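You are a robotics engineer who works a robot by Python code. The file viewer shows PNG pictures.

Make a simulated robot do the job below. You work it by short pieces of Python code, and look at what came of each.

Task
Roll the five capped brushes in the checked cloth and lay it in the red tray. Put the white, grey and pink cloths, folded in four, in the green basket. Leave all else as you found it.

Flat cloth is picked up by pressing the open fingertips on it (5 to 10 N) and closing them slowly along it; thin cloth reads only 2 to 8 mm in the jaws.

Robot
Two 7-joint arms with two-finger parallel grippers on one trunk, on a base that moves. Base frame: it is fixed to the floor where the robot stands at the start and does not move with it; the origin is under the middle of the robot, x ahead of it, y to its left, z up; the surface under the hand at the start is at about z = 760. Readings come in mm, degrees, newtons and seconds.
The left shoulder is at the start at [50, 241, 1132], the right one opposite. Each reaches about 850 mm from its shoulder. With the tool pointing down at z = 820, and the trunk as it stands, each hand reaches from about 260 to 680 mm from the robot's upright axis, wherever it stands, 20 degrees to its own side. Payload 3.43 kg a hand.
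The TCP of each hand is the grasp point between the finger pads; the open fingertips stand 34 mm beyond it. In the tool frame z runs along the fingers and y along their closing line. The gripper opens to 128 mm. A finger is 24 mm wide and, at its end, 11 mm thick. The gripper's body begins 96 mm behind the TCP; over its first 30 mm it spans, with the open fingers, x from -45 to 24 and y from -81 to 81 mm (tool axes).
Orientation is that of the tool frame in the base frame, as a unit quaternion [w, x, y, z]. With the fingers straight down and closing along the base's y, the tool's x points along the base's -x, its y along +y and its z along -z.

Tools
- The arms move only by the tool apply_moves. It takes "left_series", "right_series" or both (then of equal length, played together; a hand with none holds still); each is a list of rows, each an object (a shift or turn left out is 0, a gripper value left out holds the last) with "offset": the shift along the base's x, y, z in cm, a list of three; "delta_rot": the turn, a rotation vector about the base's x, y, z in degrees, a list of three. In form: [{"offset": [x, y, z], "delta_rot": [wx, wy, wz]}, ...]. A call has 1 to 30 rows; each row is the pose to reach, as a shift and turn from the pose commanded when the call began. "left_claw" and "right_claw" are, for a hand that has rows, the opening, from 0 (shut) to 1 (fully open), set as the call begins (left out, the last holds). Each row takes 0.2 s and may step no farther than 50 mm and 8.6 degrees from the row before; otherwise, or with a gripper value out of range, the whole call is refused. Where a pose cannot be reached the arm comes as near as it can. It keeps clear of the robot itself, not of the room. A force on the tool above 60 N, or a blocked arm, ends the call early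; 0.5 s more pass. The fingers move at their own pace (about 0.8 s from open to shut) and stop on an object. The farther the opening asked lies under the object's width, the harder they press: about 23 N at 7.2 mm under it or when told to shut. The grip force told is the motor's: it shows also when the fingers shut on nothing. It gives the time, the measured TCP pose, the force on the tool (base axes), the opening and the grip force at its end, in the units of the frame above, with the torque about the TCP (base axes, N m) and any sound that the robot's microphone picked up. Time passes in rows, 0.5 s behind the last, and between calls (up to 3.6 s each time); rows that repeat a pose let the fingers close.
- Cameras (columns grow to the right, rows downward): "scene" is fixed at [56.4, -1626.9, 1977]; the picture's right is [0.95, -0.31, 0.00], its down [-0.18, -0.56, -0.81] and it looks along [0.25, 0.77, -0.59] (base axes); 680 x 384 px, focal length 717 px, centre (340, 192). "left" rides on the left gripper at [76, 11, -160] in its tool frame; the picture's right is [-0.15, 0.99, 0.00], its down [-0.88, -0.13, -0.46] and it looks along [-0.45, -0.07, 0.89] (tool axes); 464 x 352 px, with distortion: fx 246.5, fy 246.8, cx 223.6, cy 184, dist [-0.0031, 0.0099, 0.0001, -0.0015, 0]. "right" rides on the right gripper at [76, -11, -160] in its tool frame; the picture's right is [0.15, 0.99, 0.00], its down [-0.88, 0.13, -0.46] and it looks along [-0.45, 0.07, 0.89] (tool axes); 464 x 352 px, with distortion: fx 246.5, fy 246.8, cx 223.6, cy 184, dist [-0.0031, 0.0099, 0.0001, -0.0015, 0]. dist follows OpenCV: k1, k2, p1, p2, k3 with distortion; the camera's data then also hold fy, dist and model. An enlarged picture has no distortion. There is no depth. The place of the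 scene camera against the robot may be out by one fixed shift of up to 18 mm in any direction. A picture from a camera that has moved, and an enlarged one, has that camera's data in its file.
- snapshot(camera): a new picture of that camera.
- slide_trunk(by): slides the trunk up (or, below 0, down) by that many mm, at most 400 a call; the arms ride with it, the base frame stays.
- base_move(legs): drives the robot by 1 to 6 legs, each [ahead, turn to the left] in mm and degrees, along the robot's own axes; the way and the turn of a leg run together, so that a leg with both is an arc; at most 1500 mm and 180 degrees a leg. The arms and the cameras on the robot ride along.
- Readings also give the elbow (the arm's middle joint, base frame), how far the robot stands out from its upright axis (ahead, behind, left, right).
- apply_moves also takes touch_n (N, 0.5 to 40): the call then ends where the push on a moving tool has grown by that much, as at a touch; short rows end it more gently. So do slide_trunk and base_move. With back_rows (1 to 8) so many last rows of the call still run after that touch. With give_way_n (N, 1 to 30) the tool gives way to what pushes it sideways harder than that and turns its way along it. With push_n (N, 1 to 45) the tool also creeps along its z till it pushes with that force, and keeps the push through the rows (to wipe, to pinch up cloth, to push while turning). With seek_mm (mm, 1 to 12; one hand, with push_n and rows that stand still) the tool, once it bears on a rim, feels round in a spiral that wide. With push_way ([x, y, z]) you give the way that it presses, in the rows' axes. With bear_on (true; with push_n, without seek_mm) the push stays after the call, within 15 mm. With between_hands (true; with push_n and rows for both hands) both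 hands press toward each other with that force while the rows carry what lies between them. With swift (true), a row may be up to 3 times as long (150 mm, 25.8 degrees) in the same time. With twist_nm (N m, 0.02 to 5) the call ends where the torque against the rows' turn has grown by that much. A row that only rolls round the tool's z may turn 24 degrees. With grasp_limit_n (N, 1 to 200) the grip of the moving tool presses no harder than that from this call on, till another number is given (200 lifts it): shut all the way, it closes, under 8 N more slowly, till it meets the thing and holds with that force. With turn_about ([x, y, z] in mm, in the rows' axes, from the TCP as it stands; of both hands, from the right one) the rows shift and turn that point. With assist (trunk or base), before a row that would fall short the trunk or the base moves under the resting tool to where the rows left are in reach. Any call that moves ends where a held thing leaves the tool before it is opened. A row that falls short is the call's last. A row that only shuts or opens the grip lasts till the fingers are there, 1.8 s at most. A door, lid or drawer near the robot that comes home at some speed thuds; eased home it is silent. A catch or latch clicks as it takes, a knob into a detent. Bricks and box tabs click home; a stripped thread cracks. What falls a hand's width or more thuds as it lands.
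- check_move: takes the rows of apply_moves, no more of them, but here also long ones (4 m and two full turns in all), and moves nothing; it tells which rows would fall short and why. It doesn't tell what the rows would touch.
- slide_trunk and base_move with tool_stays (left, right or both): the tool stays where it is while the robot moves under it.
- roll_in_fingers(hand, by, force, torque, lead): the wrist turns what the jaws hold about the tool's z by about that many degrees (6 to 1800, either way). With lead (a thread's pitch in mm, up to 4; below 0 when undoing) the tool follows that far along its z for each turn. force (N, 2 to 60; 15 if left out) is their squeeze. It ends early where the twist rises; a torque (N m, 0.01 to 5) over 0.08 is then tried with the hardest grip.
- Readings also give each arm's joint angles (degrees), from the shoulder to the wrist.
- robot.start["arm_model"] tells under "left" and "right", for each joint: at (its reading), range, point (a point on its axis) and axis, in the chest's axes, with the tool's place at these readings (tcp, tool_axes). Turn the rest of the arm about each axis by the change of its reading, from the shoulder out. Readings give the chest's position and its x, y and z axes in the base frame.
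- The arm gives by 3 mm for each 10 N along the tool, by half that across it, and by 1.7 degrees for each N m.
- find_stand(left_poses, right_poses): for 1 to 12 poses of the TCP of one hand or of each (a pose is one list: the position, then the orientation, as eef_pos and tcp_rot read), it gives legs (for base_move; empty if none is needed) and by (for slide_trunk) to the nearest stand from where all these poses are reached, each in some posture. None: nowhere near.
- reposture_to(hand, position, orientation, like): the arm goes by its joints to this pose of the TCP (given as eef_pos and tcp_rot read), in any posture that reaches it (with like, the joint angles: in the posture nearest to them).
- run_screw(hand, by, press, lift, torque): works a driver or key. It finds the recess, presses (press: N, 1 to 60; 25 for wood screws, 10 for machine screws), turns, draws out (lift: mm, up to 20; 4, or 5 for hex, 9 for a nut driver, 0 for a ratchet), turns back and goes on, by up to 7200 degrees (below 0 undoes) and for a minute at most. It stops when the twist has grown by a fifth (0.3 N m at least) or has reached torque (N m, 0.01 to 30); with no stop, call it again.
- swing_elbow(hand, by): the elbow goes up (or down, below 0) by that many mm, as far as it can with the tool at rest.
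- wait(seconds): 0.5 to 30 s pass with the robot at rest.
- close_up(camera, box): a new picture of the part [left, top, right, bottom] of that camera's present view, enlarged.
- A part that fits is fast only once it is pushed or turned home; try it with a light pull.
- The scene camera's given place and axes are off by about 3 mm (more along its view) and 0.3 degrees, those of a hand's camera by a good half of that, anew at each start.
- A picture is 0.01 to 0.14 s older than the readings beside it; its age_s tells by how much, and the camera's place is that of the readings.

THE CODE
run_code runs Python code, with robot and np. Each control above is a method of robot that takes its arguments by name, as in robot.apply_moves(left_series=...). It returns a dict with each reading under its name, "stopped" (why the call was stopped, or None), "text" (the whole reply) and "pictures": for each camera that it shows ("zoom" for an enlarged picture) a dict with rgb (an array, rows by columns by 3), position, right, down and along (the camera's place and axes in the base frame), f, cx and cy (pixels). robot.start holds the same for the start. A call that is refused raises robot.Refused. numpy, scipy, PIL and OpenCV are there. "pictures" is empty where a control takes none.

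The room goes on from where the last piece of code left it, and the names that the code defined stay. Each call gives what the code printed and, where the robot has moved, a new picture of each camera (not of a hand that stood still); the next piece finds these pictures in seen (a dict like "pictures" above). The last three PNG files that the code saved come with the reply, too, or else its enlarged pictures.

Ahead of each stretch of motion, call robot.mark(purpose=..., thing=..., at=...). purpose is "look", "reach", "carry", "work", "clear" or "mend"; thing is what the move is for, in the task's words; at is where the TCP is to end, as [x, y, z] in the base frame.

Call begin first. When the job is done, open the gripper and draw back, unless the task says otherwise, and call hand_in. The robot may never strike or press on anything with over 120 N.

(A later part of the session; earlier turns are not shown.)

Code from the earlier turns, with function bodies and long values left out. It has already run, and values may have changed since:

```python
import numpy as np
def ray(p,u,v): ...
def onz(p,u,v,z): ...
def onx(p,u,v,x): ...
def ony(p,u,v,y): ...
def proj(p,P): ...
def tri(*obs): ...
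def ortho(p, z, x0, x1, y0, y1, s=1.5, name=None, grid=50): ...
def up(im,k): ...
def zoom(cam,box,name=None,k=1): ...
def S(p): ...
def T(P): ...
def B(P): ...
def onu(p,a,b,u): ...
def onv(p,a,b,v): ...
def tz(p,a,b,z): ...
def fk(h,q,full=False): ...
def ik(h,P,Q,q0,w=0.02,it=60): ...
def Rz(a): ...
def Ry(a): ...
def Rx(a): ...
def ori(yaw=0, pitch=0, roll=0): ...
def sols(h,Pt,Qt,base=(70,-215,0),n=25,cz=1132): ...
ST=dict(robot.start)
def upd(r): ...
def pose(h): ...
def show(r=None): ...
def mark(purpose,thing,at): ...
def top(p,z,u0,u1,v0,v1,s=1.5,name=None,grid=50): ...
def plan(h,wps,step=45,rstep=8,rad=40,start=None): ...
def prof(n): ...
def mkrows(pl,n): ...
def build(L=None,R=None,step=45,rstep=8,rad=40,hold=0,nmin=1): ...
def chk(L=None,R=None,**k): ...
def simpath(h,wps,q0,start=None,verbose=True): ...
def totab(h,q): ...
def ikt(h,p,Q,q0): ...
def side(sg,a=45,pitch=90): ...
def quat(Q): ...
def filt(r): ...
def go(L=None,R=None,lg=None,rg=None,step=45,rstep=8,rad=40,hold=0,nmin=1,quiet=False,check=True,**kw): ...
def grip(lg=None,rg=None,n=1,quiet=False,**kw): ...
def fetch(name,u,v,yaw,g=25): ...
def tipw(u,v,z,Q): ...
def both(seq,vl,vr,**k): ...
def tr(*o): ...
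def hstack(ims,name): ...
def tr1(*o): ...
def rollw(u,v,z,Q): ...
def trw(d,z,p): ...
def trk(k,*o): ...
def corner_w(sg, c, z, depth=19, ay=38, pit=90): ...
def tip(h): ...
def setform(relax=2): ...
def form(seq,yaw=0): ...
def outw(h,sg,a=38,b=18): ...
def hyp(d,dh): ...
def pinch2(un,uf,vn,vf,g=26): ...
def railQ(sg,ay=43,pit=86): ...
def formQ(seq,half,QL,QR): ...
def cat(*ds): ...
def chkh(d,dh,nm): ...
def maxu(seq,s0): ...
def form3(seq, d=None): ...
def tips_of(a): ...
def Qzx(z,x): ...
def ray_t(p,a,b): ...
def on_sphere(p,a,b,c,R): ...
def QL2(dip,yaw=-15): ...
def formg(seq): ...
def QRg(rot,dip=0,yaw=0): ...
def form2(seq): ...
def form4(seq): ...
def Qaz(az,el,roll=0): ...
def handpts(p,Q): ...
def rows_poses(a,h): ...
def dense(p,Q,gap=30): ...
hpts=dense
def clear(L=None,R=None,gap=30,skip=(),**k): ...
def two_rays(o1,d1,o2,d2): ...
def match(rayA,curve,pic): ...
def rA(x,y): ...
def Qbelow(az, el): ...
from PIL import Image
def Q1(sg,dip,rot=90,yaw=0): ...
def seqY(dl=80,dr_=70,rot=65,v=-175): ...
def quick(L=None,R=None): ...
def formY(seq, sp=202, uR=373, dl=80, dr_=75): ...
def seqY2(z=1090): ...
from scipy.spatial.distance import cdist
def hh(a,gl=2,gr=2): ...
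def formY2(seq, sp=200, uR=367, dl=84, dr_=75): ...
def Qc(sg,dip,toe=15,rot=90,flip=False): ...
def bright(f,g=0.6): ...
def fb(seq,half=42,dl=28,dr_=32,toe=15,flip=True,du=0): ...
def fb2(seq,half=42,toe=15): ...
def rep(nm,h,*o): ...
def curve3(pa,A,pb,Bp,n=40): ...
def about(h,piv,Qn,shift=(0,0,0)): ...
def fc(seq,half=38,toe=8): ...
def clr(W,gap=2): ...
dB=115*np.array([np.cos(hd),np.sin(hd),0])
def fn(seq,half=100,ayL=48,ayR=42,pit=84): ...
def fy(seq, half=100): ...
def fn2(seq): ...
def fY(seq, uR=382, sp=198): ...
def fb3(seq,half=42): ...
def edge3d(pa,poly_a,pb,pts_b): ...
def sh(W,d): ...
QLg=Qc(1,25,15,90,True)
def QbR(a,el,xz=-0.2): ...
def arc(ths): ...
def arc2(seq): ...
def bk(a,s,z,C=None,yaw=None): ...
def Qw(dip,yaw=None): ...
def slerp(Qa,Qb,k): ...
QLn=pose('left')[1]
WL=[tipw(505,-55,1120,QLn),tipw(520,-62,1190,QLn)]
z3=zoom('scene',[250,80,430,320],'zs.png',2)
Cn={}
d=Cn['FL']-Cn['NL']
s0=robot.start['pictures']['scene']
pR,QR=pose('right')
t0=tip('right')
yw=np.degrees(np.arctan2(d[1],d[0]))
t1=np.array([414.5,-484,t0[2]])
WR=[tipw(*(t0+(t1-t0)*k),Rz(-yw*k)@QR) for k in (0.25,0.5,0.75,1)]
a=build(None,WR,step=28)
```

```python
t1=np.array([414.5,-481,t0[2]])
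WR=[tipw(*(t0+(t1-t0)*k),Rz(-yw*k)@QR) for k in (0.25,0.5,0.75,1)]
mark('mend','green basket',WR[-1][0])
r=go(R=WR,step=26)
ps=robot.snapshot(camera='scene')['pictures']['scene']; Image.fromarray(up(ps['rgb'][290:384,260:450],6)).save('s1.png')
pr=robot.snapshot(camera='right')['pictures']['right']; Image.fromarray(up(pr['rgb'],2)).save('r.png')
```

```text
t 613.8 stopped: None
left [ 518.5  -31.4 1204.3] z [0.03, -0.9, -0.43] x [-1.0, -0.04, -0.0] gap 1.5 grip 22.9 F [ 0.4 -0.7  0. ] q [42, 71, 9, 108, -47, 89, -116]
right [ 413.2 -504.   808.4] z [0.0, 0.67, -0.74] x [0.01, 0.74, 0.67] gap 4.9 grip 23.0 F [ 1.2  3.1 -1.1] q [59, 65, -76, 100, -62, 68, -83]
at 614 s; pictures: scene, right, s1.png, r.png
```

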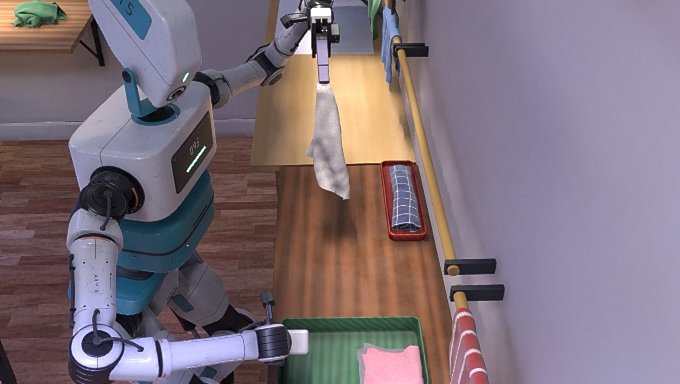

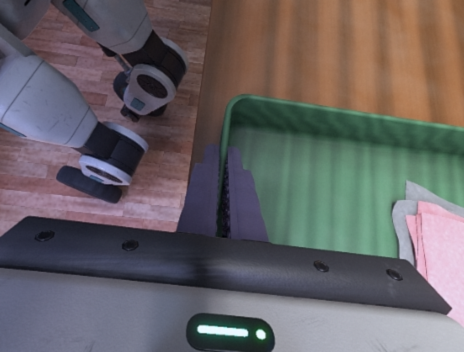

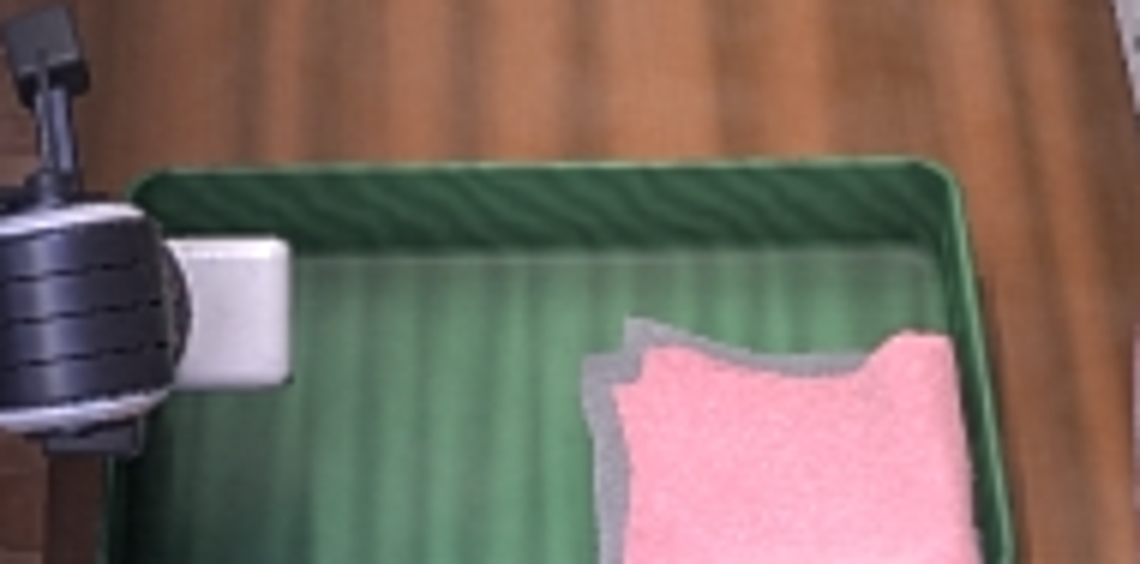

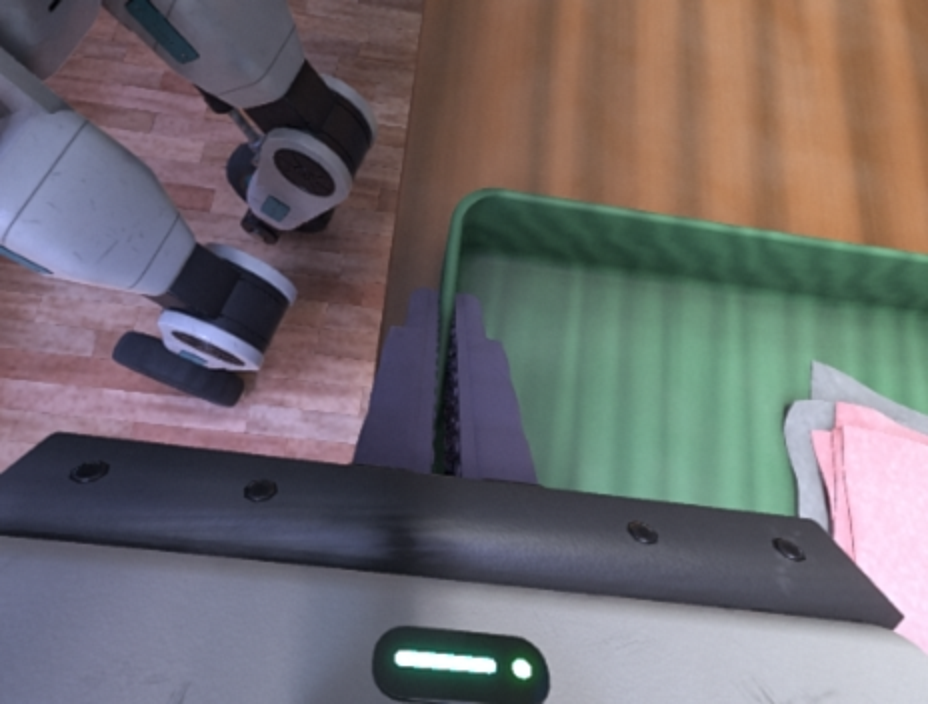

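```python
pR,QR=pose('right')
Qpre=QbR(55,8)
WR=[(pR-55*QR[:,2],QR),tipw(425,-500,900,slerp(QR,Qpre,0.4)),tipw(440,-440,1000,Qpre)]
WL=[tipw(555,-270,1268,QLg)]
a=build(WL,WR,step=40); print(len(a['left_series']),robot.check_move(**a)['text'],min(hh(a,2,32))); clear(WL,WR,32,skip=('pink',),step=40)
```

```text
19 every row is in reach 306
left {}
right {'table': (31, 1), 'bkL': (45, 1), 'bkN': (20, 1)}
at 614 s; pictures: scene
```

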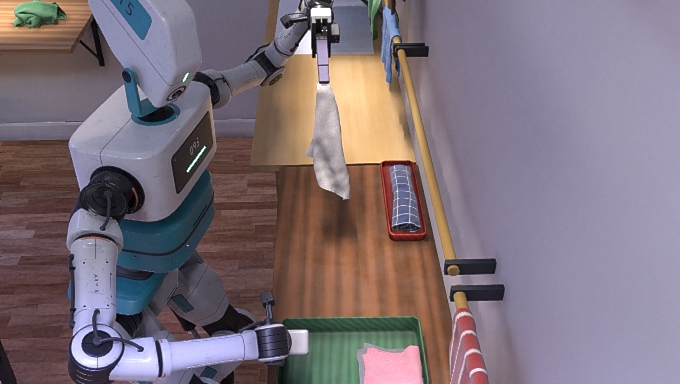

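```python
mark('clear','green basket',WR[-1][0])
grip(None,32,n=2,quiet=True); print(ST['right_finger_gap'])
r=go(L=WL,R=WR,step=40)
pl=robot.snapshot(camera='left')['pictures']['left']; pr=robot.snapshot(camera='right')['pictures']['right']
Image.fromarray(up(pl['rgb'],2)).save('l.png'); Image.fromarray(up(pr['rgb'],2)).save('r.png'); zs=zoom('scene',[250,90,450,290],'zs.png',2)
for f in('l.png','r.png'): bright(f,0.8)
```

```text
31.9
t 619.0 stopped: None
left [ 547.4 -240.  1282.8] z [0.23, -0.87, -0.43] x [-0.97, -0.26, -0.0] gap 1.5 grip 23.3 F [ 0.1 -0.1  0. ] q [91, 42, -35, 108, -82, 79, -78]
right [ 420.3 -467.8  994.6] z [0.56, 0.81, 0.15] x [0.82, -0.54, -0.19] gap 31.9 grip 0.0 F [ 4.1  4.5 -1. ] q [40, 84, -71, 120, 22, 45, -37]
at 620 s; pictures: scene, right, left, zs.png, l.png, r.png
```

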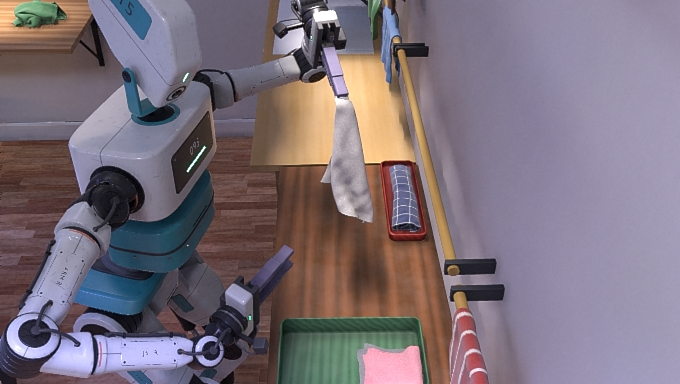

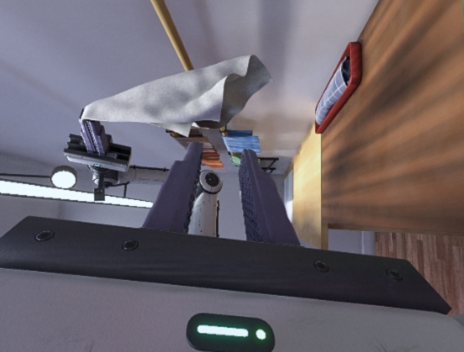

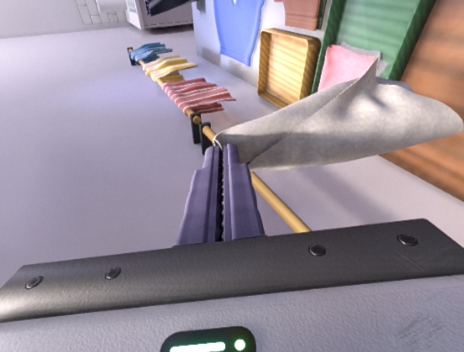

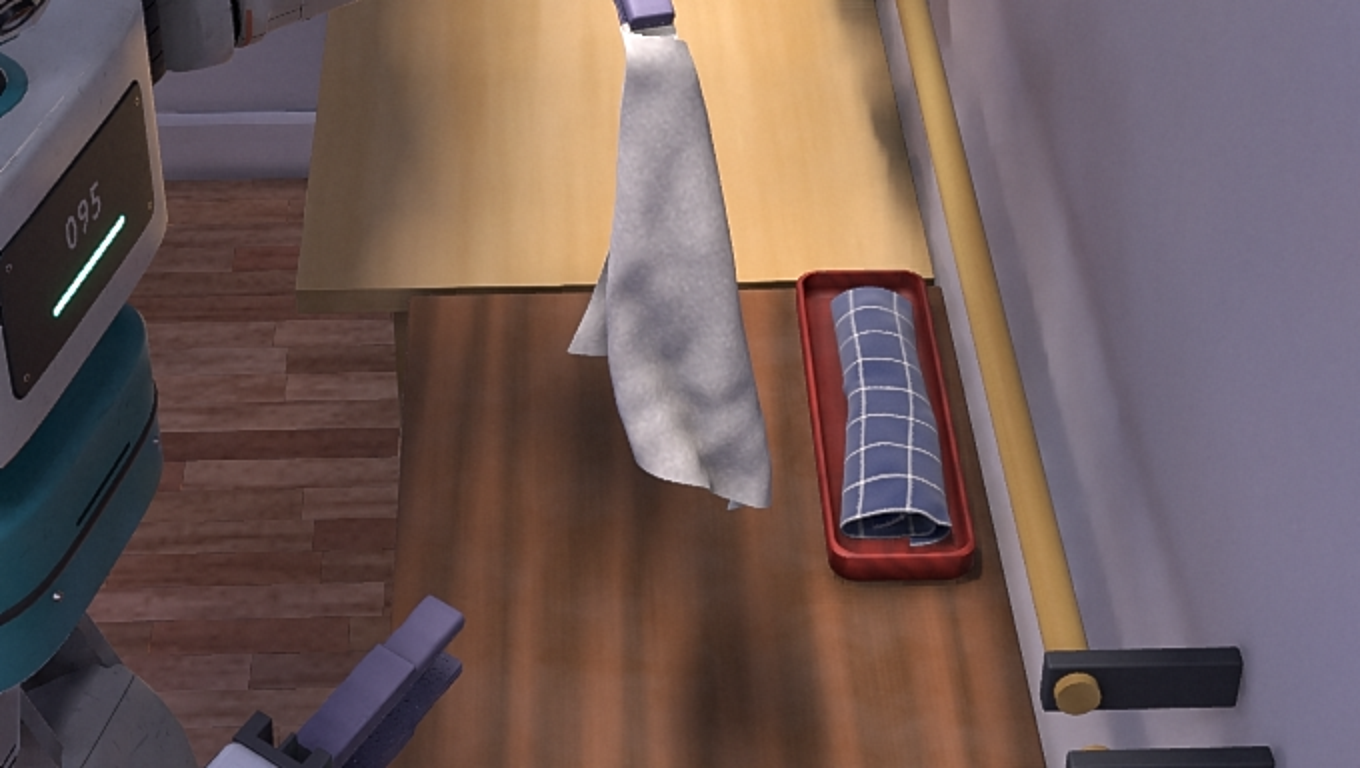

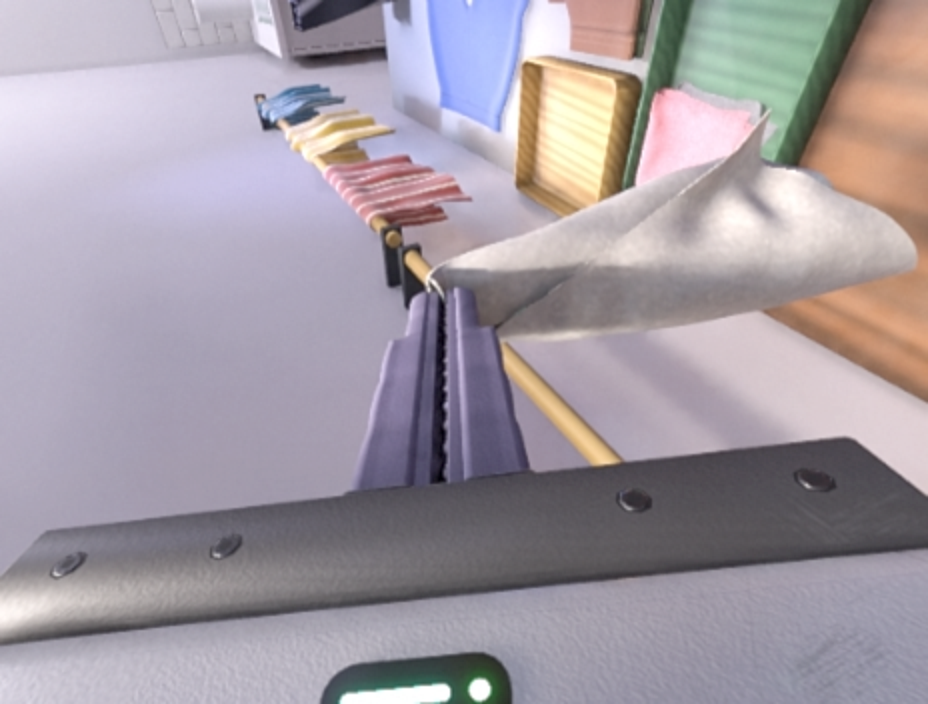

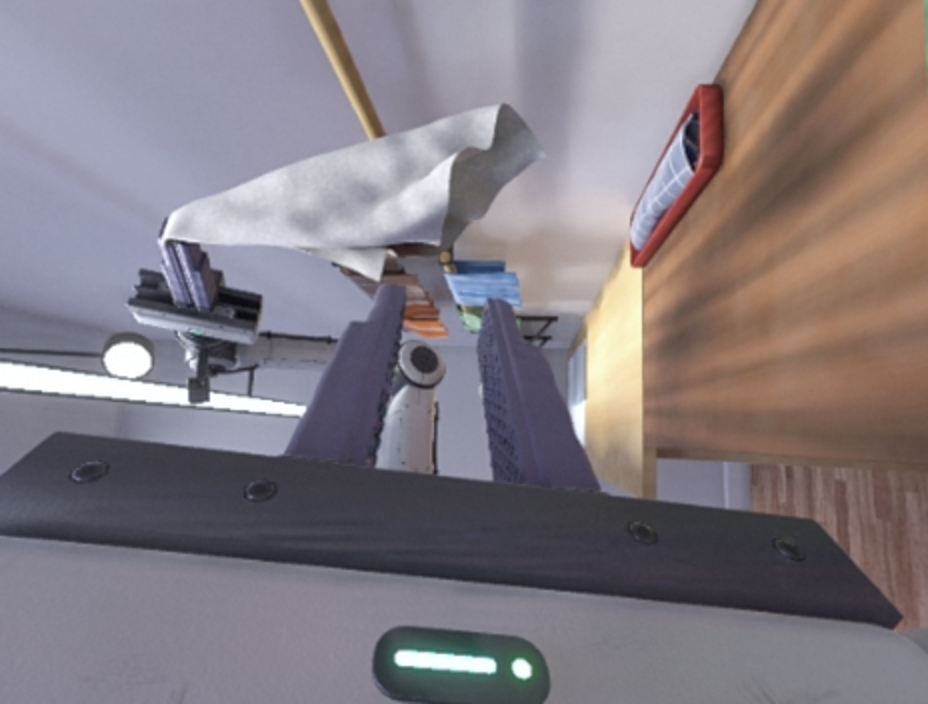

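```python
zr=zoom('right',[130,35,290,160],'zr.png',2); zl=zoom('left',[280,40,464,190],'zl.png',2); zs2=zoom('scene',[300,140,400,230],'zs.png',2)
for f in('zl.png','zr.png'): bright(f,1.1)
print('corner',tr((pr,379,280),(S(zs),568,351)),tr((pl,770,110),(S(zs),568,351)),tr((pl,770,110),(pr,379,280)))
print('bottom',tr((pr,545,155),(S(zs),731,511)))
print(tip('left'))
```

```text
corner (array([ 504.9, -291.4, 1078.1]), [1.7, 1.7]) (array([ 505.7, -287.4, 1074.3]), [0.8, 0.8]) (array([ 504.4, -284.5, 1080. ]), [1.1, 1.1])
bottom (array([ 601. , -289. ,  957.3]), [0.3, 0.3])
[ 555.3 -269.7 1268.3]
at 622 s; pictures: zs.png, zl.png, zr.png
```

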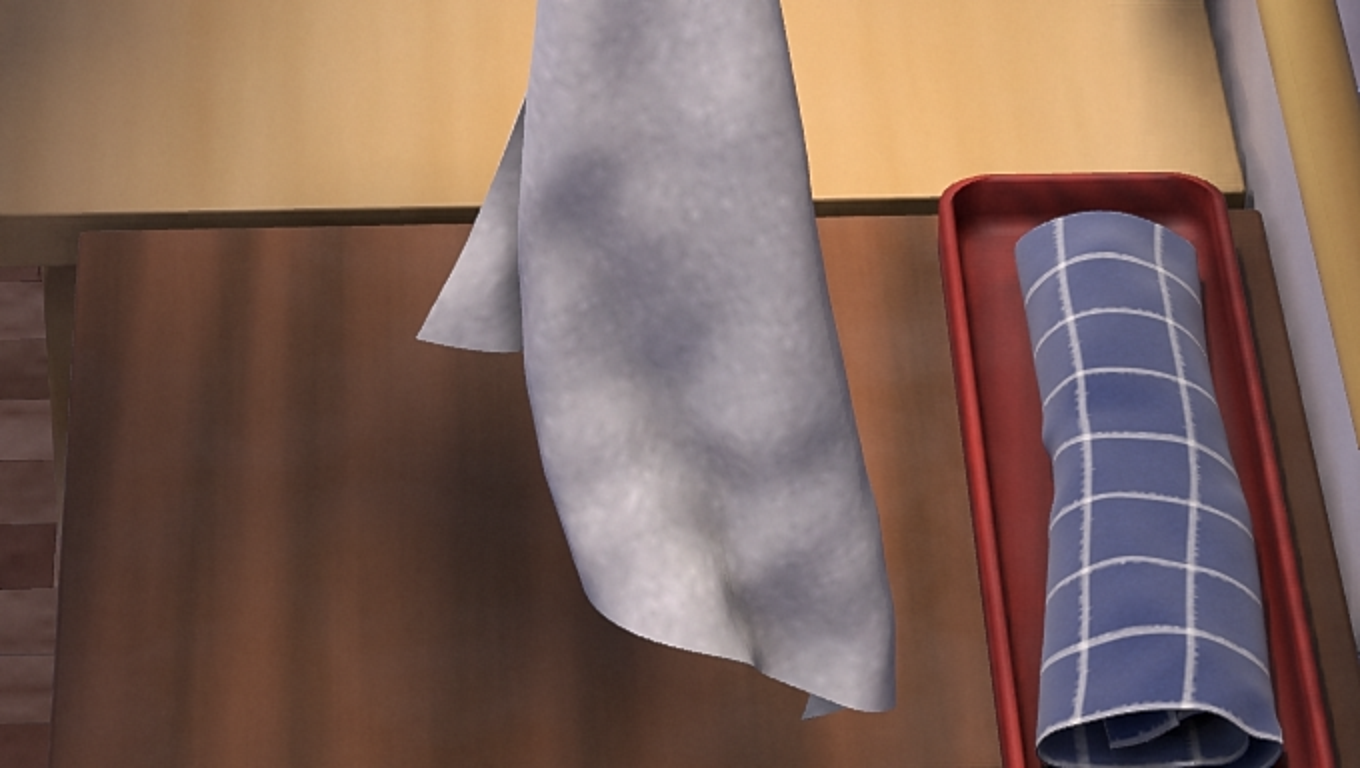

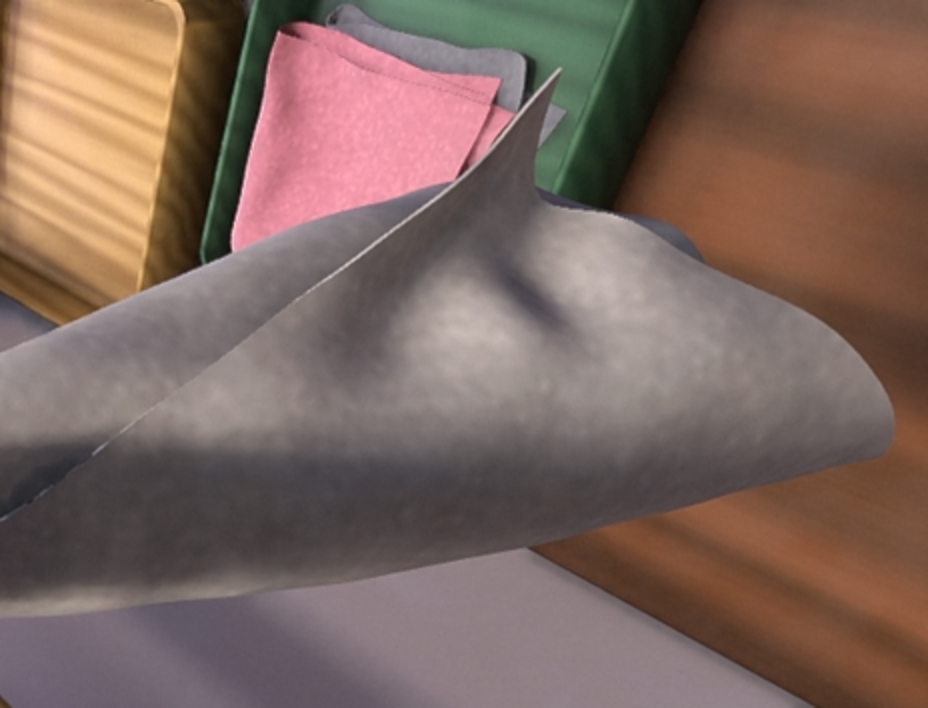

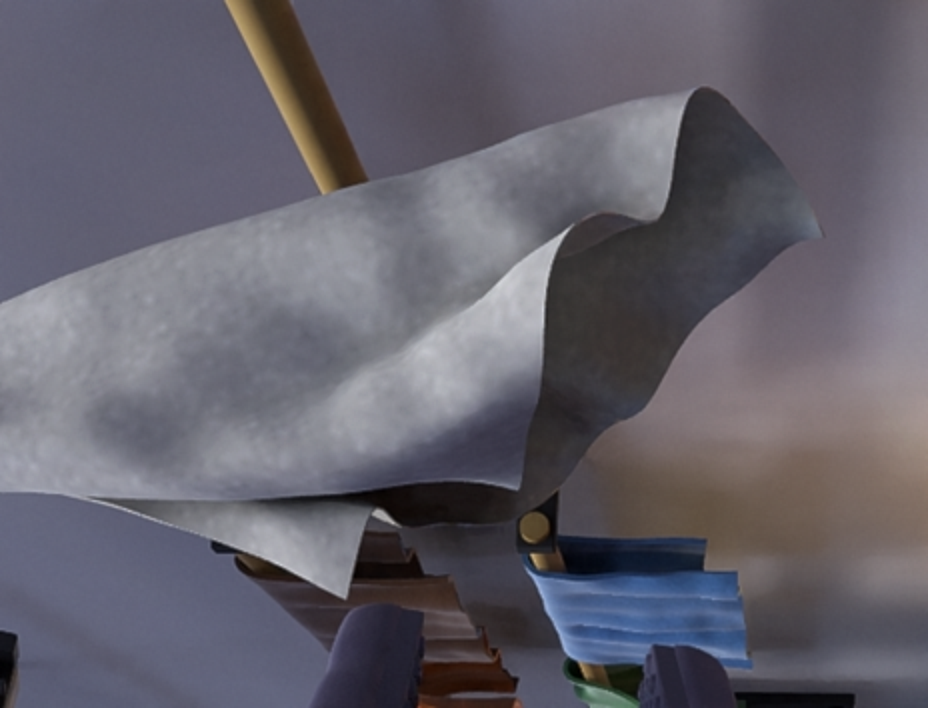

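```python
Bc,e=tr((zr,347,598),(zs2,417,339)) if False else tr((zr,347,598),(S(zs2),417,339)); print('B',np.round(Bc,1),e,tr((zl,560,68),(S(zs2),417,339)),tr((zl,560,68),(zr,347,598)))
print('lower edge'); 
for o in edge3d(zl,[(560,68),(545,110),(536,160),(538,195),(560,207),(620,215)],zr,[(355,555),(362,520),(372,505),(385,515),(398,524)]): print(o)
print('upper edge')
for o in edge3d(zl,[(560,68),(510,130),(450,187),(380,240),(295,300),(200,375)],zr,[(300,575),(250,553),(200,533),(150,515),(100,500)]): print(o)
def tq(L,R):
    t=quick(None if L is None else sh(L,dB),None if R is None else sh(R,dB)); return 'ok' if 'every row' in t else t[:170]
for d in (40,50,60,75):
    print('side',d,tq(None,[tipw(400,-300,1000,Q1(-1,20)),tipw(378,-200,1020,Q1(-1,80)),tipw(378,-366,840,Q1(-1,90)),tipw(378,-222,778,Q1(-1,180-d))]))
print('recipe',tq(None,[tipw(400,-300,1000,Q1(-1,20)),tipw(384,-178,1022,Q1(-1,10,140,-90)),tipw(384,-366,837,Q1(-1,30,130,-90)),tipw(384,-222,772,Q1(-1,32,90,-90))]))
```

```text
B [ 503.2 -288.  1079.4] [0.2, 0.2] (array([ 503. , -283.7, 1076.5]), [0.0, 0.0]) (array([ 503.5, -282.4, 1080.2]), [1.6, 1.6])
lower edge
([518.3, -279.1, 1080.8], np.float64(0.0))
([527.7, -277.7, 1079.0], np.float64(2.6))
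([530.0, -280.9, 1074.9], np.float64(4.4))
([529.0, -280.9, 1072.4], np.float64(0.3))
([524.0, -287.8, 1066.7], np.float64(0.0))
upper edge
([512.9, -278.2, 1096.4], np.float64(0.1))
([520.1, -275.9, 1112.4], np.float64(0.0))
([526.3, -275.0, 1128.1], np.float64(0.1))
([532.0, -274.3, 1144.1], np.float64(0.1))
([537.4, -272.3, 1160.8], np.float64(0.1))
side 40 right hand would fall short: row 4 (row 4: the arm would meet the robot's body; short by 62.0 mm and 17.0 degrees; no clear posture reaches the last pose from here; it do
side 50 right hand would fall short: row 4 (row 4: the arm would meet the robot's body; short by 36.0 mm and 8.0 degrees; no clear posture reaches the last pose from here; it doe
side 60 right hand would fall short: row 4 (row 4: the arm would meet the robot's body; short by 20.0 mm and 4.0 degrees; no clear posture reaches the last pose from here; it doe
side 75 ok
recipe right hand would fall short: row 2, 3 (row 2: the arm would meet the robot's body; short by 24.0 mm and 16.0 degrees; another posture of the arm reaches the last pose; wi
at 622 s; pictures: scene
```

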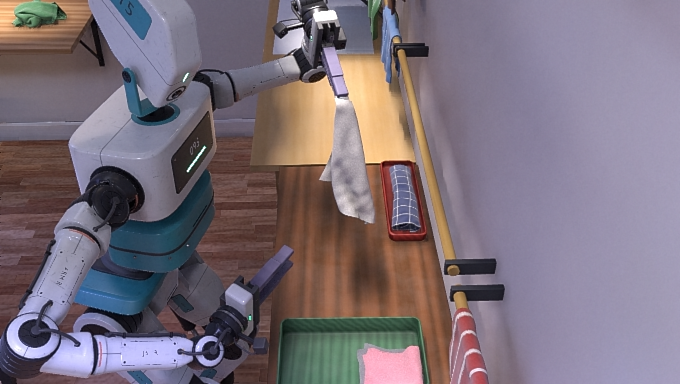

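```python
relB=np.array([503.2,-285,1079])-tip('left'); QLcur=pose('left')[1]
mark('mend','white cloth',pose('left')[0]-dB)
r=upd(robot.base_move(legs=[[-115,0]])); show(r); filt(r); print(T(np.r_[ST['robot x, y, heading'][:2],0]),ST['robot x, y, heading'])
def catchB(tl,yaw,bite=19):
    Rm=Rz(yaw); Bp=np.array(tl,float)+Rm@relB; Q=Rm@Qzx((0.9,0.28,-0.33),(0.32,0.1,0.94))
    return Bp+bite*Q[:,2]+11*Q[:,0],Q,Rm@QLcur
for tl,yaw in (((570,-240,1230),15),((570,-240,1180),15),((570,-240,1180),30),((560,-240,1150),25)):
    tB,QB,QLx=catchB(tl,yaw)
    print(tl,yaw,np.round(tB),quick([tipw(*tl,QLx)]*2,[tipw(*(tB-60*QB[:,2]),QB),tipw(*tB,QB)])[:200])
```

```text
t 623.9 stopped: None
left [ 437.1 -210.3 1282.8] z [0.23, -0.87, -0.43] x [-0.97, -0.26, 0.0] gap 1.5 grip 22.9 F [-0.2 -0.6  0.8] q [91, 42, -34, 108, -82, 79, -78]
right [ 310.1 -437.6  995. ] z [0.57, 0.81, 0.14] x [0.82, -0.54, -0.19] gap 31.9 grip 0.1 F [ 2.6  5.7 -3.4] q [40, 84, -71, 120, 22, 44, -36]
[ -15.3 -169.1    0. ] [-60.8, -158.5, -31.0]
(570, -240, 1230) 15 [ 542. -257. 1045.] every row is in reach
(570, -240, 1180) 15 [ 542. -257.  995.] every row is in reach
(570, -240, 1180) 30 [ 547. -263.  995.] every row is in reach
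(560, -240, 1150) 25 [ 535. -261.  965.] every row is in reach
at 624 s; pictures: scene, right, left
```

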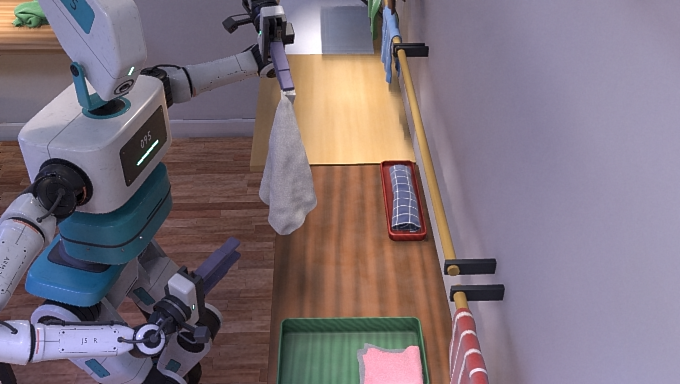

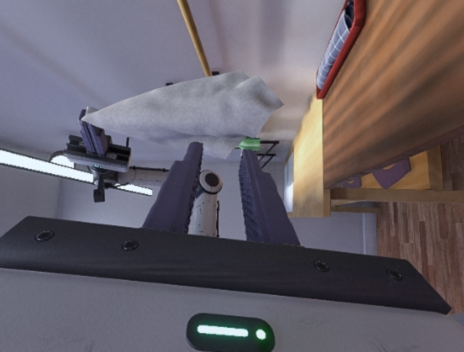

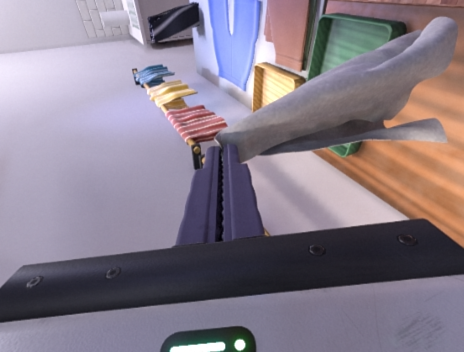

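```python
pl=robot.snapshot(camera='left')['pictures']['left']; pr=robot.snapshot(camera='right')['pictures']['right']
zr=zoom('right',[70,40,300,200],'zr.png',2); zl=zoom('left',[205,0,464,197],'zl.png',2); zs2=zoom('scene',[200,80,380,250],'zs.png',2)
for f in('zl.png','zr.png'): bright(f,0.8)
```

```text
at 629 s; pictures: zs.png, zl.png, zr.png
```

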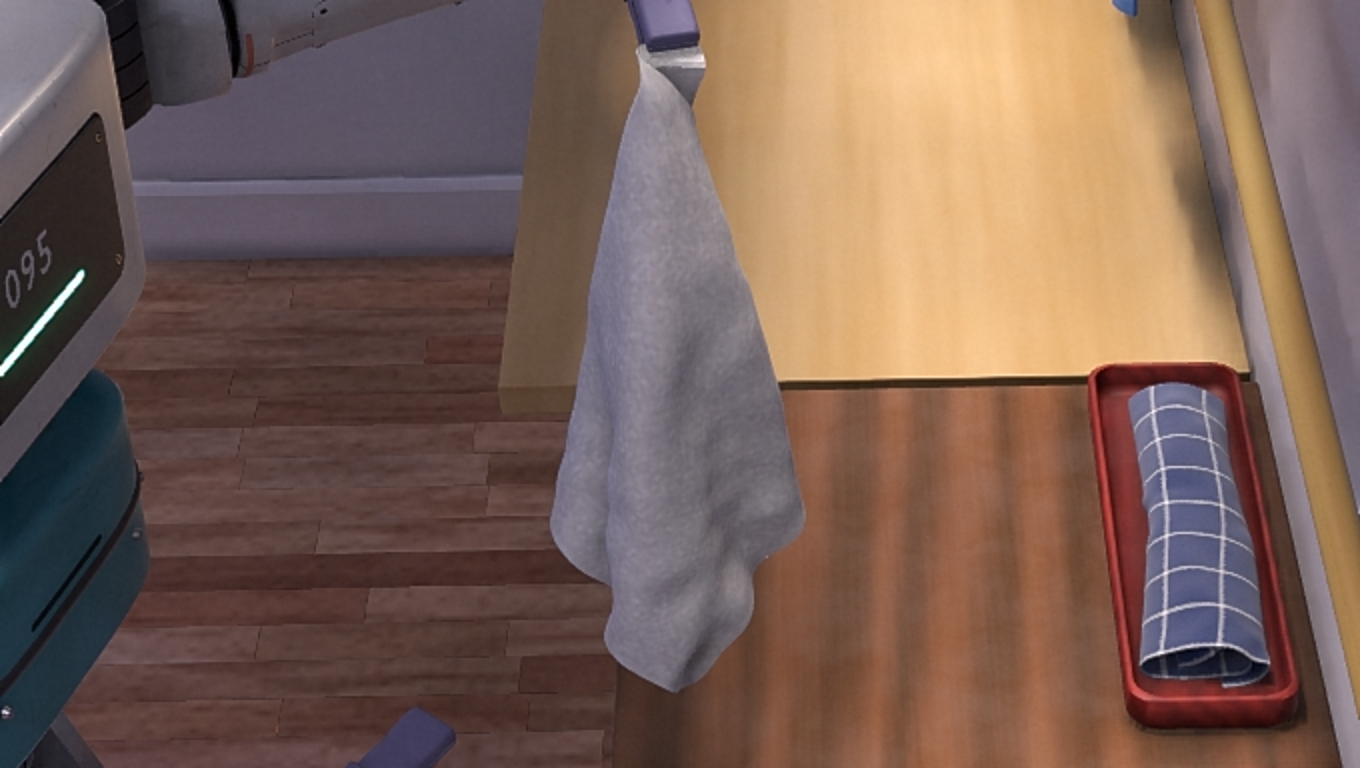

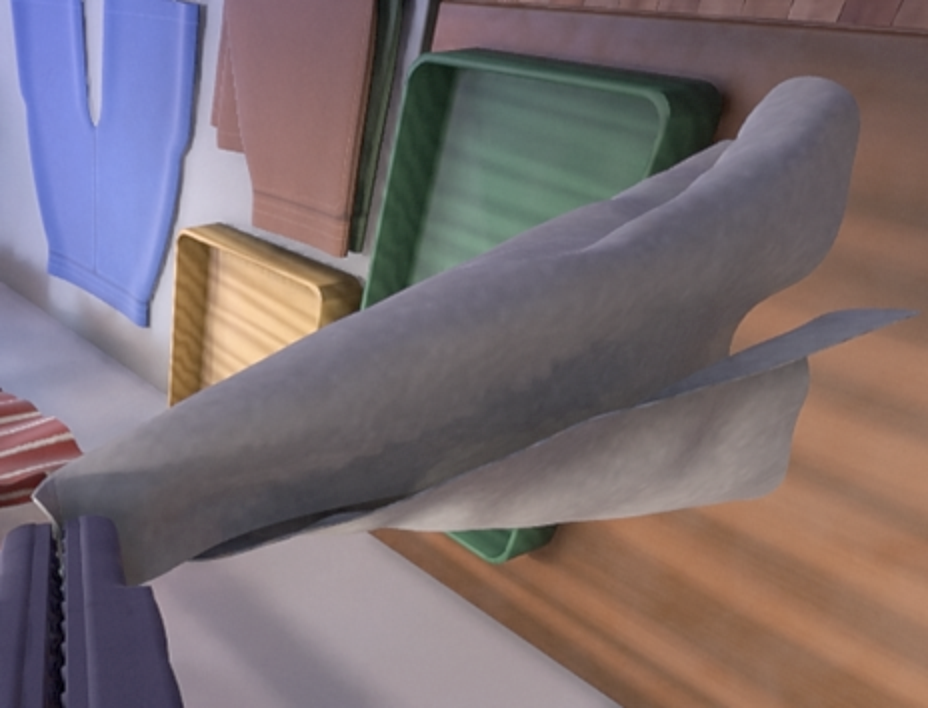

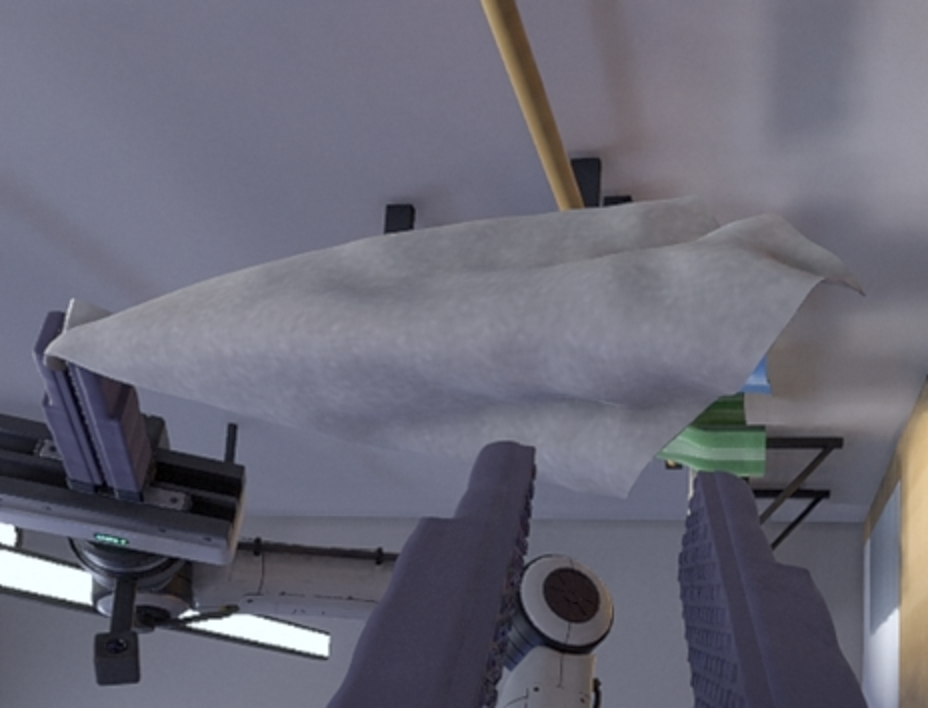

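```python
tl=tip('left'); print(tl)
def at_dist(p,a,b,c,R):
    o,d=ray_t(p,a/2,b/2); w=o-c; bb=w@d; disc=bb*bb-(w@w-R*R); return o+d*(-bb+np.sqrt(disc))
for nm,px,Rs in (('B',(920,315),(225,235,245)),('B2',(850,310),(230,240)),('root',(810,360),(235,245)),('root2',(775,490),(245,255)),('edge',(640,400),(150,170))):
    print(nm,[np.round(at_dist(zl,*px,tl,R)-tl).tolist() for R in Rs])
print('bottom',tr((zr,864,293),(S(zs2),677,692))[0]-tl,'lobe -u',tr((zr,627,497),(S(zs2),552,525))[0]-tl)
```

```text
[ 444.9 -240.1 1268.3]
B [[-34.0, 49.0, -217.0], [-30.0, 44.0, -229.0], [-27.0, 40.0, -240.0]]
B2 [[-28.0, 30.0, -226.0], [-24.0, 25.0, -237.0]]
root [[-10.0, 24.0, -234.0], [-6.0, 19.0, -244.0]]
root2 [[33.0, 29.0, -241.0], [37.0, 25.0, -251.0]]
edge [[-21.0, 31.0, -145.0], [-10.0, 17.0, -169.0]]
bottom [ -14.   -57.4 -327.1] lobe -u [ -73.5  -23.3 -247.2]
at 629 s; pictures: none, as the robot has not moved
```

```python
relB=np.array([-30,44,-229.]); QLcur=pose('left')[1]
def catchB(tl,yaw,bite=19,dyaw=0):
    Rm=Rz(yaw); Bp=np.array(tl,float)+Rm@relB; Q=Rz(yaw-76+dyaw)@Qzx((0.95,0,-0.3),(0.3,0,0.95))
    return Bp+bite*Q[:,2]+11*Q[:,0],Q,Rm@QLcur
for tl,yaw in (((590,-200,1170),75),((590,-200,1170),90),((590,-150,1170),90),((590,-150,1170),105),((560,-200,1170),90),((590,-240,1170),90),((590,-200,1230),90)):
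    tB,QB,QLx=catchB(tl,yaw)
    L=[tipw(*tl,QLx)]; R=[tipw(*(tB-70*QB[:,2]),QB),tipw(*tB,QB)]
    print(tl,yaw,np.round(tB),round(cdist(hpts(*L[0],2),hpts(*R[1],30)).min()),quick(L*2,R)[:200])
```

```text
(590, -200, 1170) 75 [ 561. -218.  946.] 60 every row is in reach
(590, -200, 1170) 90 [ 567. -225.  946.] 60 every row is in reach
(590, -150, 1170) 90 [ 567. -175.  946.] 60 every row is in reach
(590, -150, 1170) 105 [ 574. -180.  946.] 60 every row is in reach
(560, -200, 1170) 90 [ 537. -225.  946.] 60 every row is in reach
(590, -240, 1170) 90 [ 567. -265.  946.] 60 every row is in reach
(590, -200, 1230) 90 [ 567. -225. 1006.] 60 every row is in reach
at 630 s; pictures: scene
```

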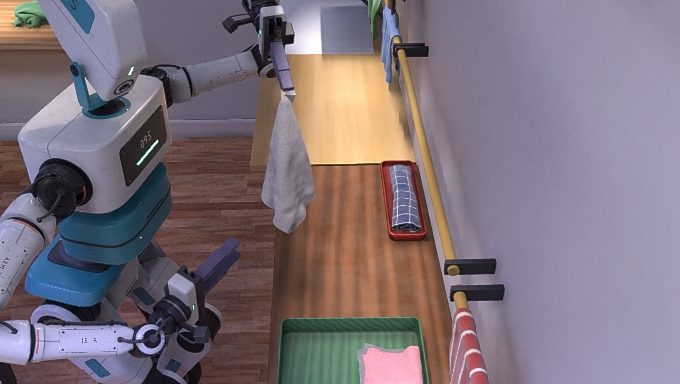

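```python
tl=(580,-200,1170); tB,QB,QLx=catchB(tl,90)
WL=[tipw(*tl,QLx)]; WR=[tipw(390,-330,1000,slerp(pose('right')[1],QB,0.6)),tipw(*(tB-110*QB[:,2]),QB)]
a=build(WL,WR,step=25,rstep=5.5); print(len(a['left_series']),robot.check_move(**a)['text'],hh(a,2,32))
print(np.round(tips_of(a)['right']-tips_of(a)['left']))
```

```text
21 every row is in reach [303, 296, 290, 282, 275, 268, 262, 256, 251, 245, 221, 201, 184, 173, 155, 135, 122, 107, 94, 94, 93]
[[-117. -166. -266.]
 [-120. -160. -261.]
 [-123. -154. -256.]
 [-126. -148. -252.]
 [-129. -143. -247.]
 [-132. -137. -242.]
 [-134. -132. -237.]
 [-136. -128. -232.]
 [-138. -123. -227.]
 [-140. -119. -223.]
 [-141. -115. -218.]
 [-143. -111. -214.]
 [-142. -105. -210.]
 [-141.  -97. -207.]
 [-139.  -90. -204.]
 [-136.  -82. -202.]
 [-134.  -75. -200.]
 [-131.  -67. -197.]
 [-129.  -60. -195.]
 [-126.  -54. -192.]
 [-125.  -50. -191.]]
at 630 s; pictures: scene
```

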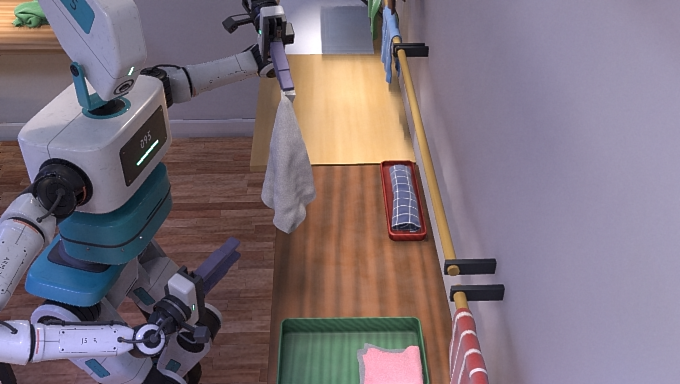

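```python
mark('mend','white cloth',WR[-1][0])
r=go(L=WL,R=WR,step=25,rstep=5.5)
```

```text
t 635.2 stopped: None
left [ 550.2 -207.8 1184.3] z [0.88, 0.23, -0.43] x [0.25, -0.97, -0.0] gap 1.5 grip 22.9 F [ 1.1 -1.8  0.9] q [123, 15, -97, 98, -121, 108, 11]
right [ 423.1 -257.9  989.1] z [0.93, 0.23, -0.3] x [0.29, 0.07, 0.95] gap 31.9 grip 0.0 F [-0.2  4.9  1.1] q [114, 15, -125, 136, 9, -76, -56]
at 635 s; pictures: scene, right, left
```

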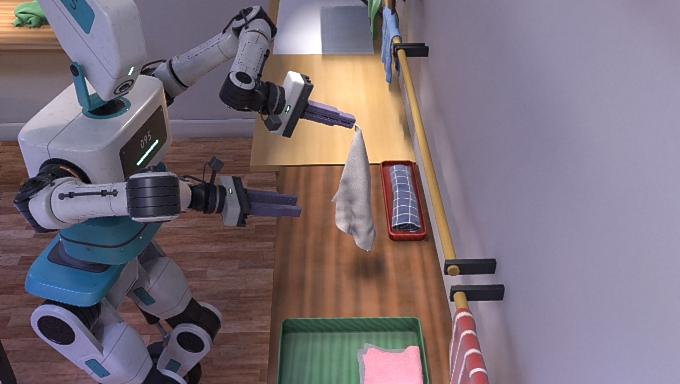

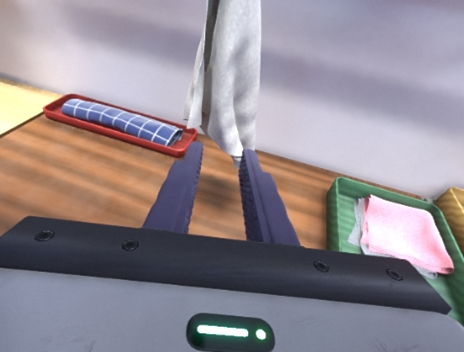

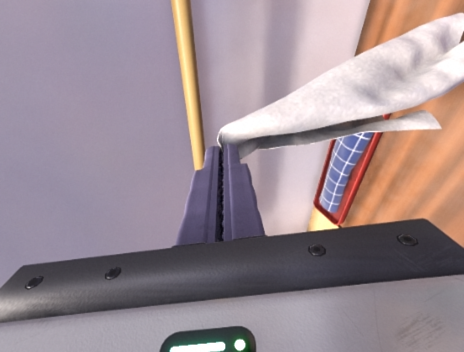

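```python
pl=robot.snapshot(camera='left')['pictures']['left']; pr=robot.snapshot(camera='right')['pictures']['right']
zr=zoom('right',[110,20,350,200],'zr.png',2); zl=zoom('left',[205,0,464,197],'zl.png',2); zs2=zoom('scene',[280,110,430,260],'zs.png',2)
for f in('zl.png','zr.png'): bright(f,0.8)
```

```text
at 637 s; pictures: zs.png, zl.png, zr.png
```

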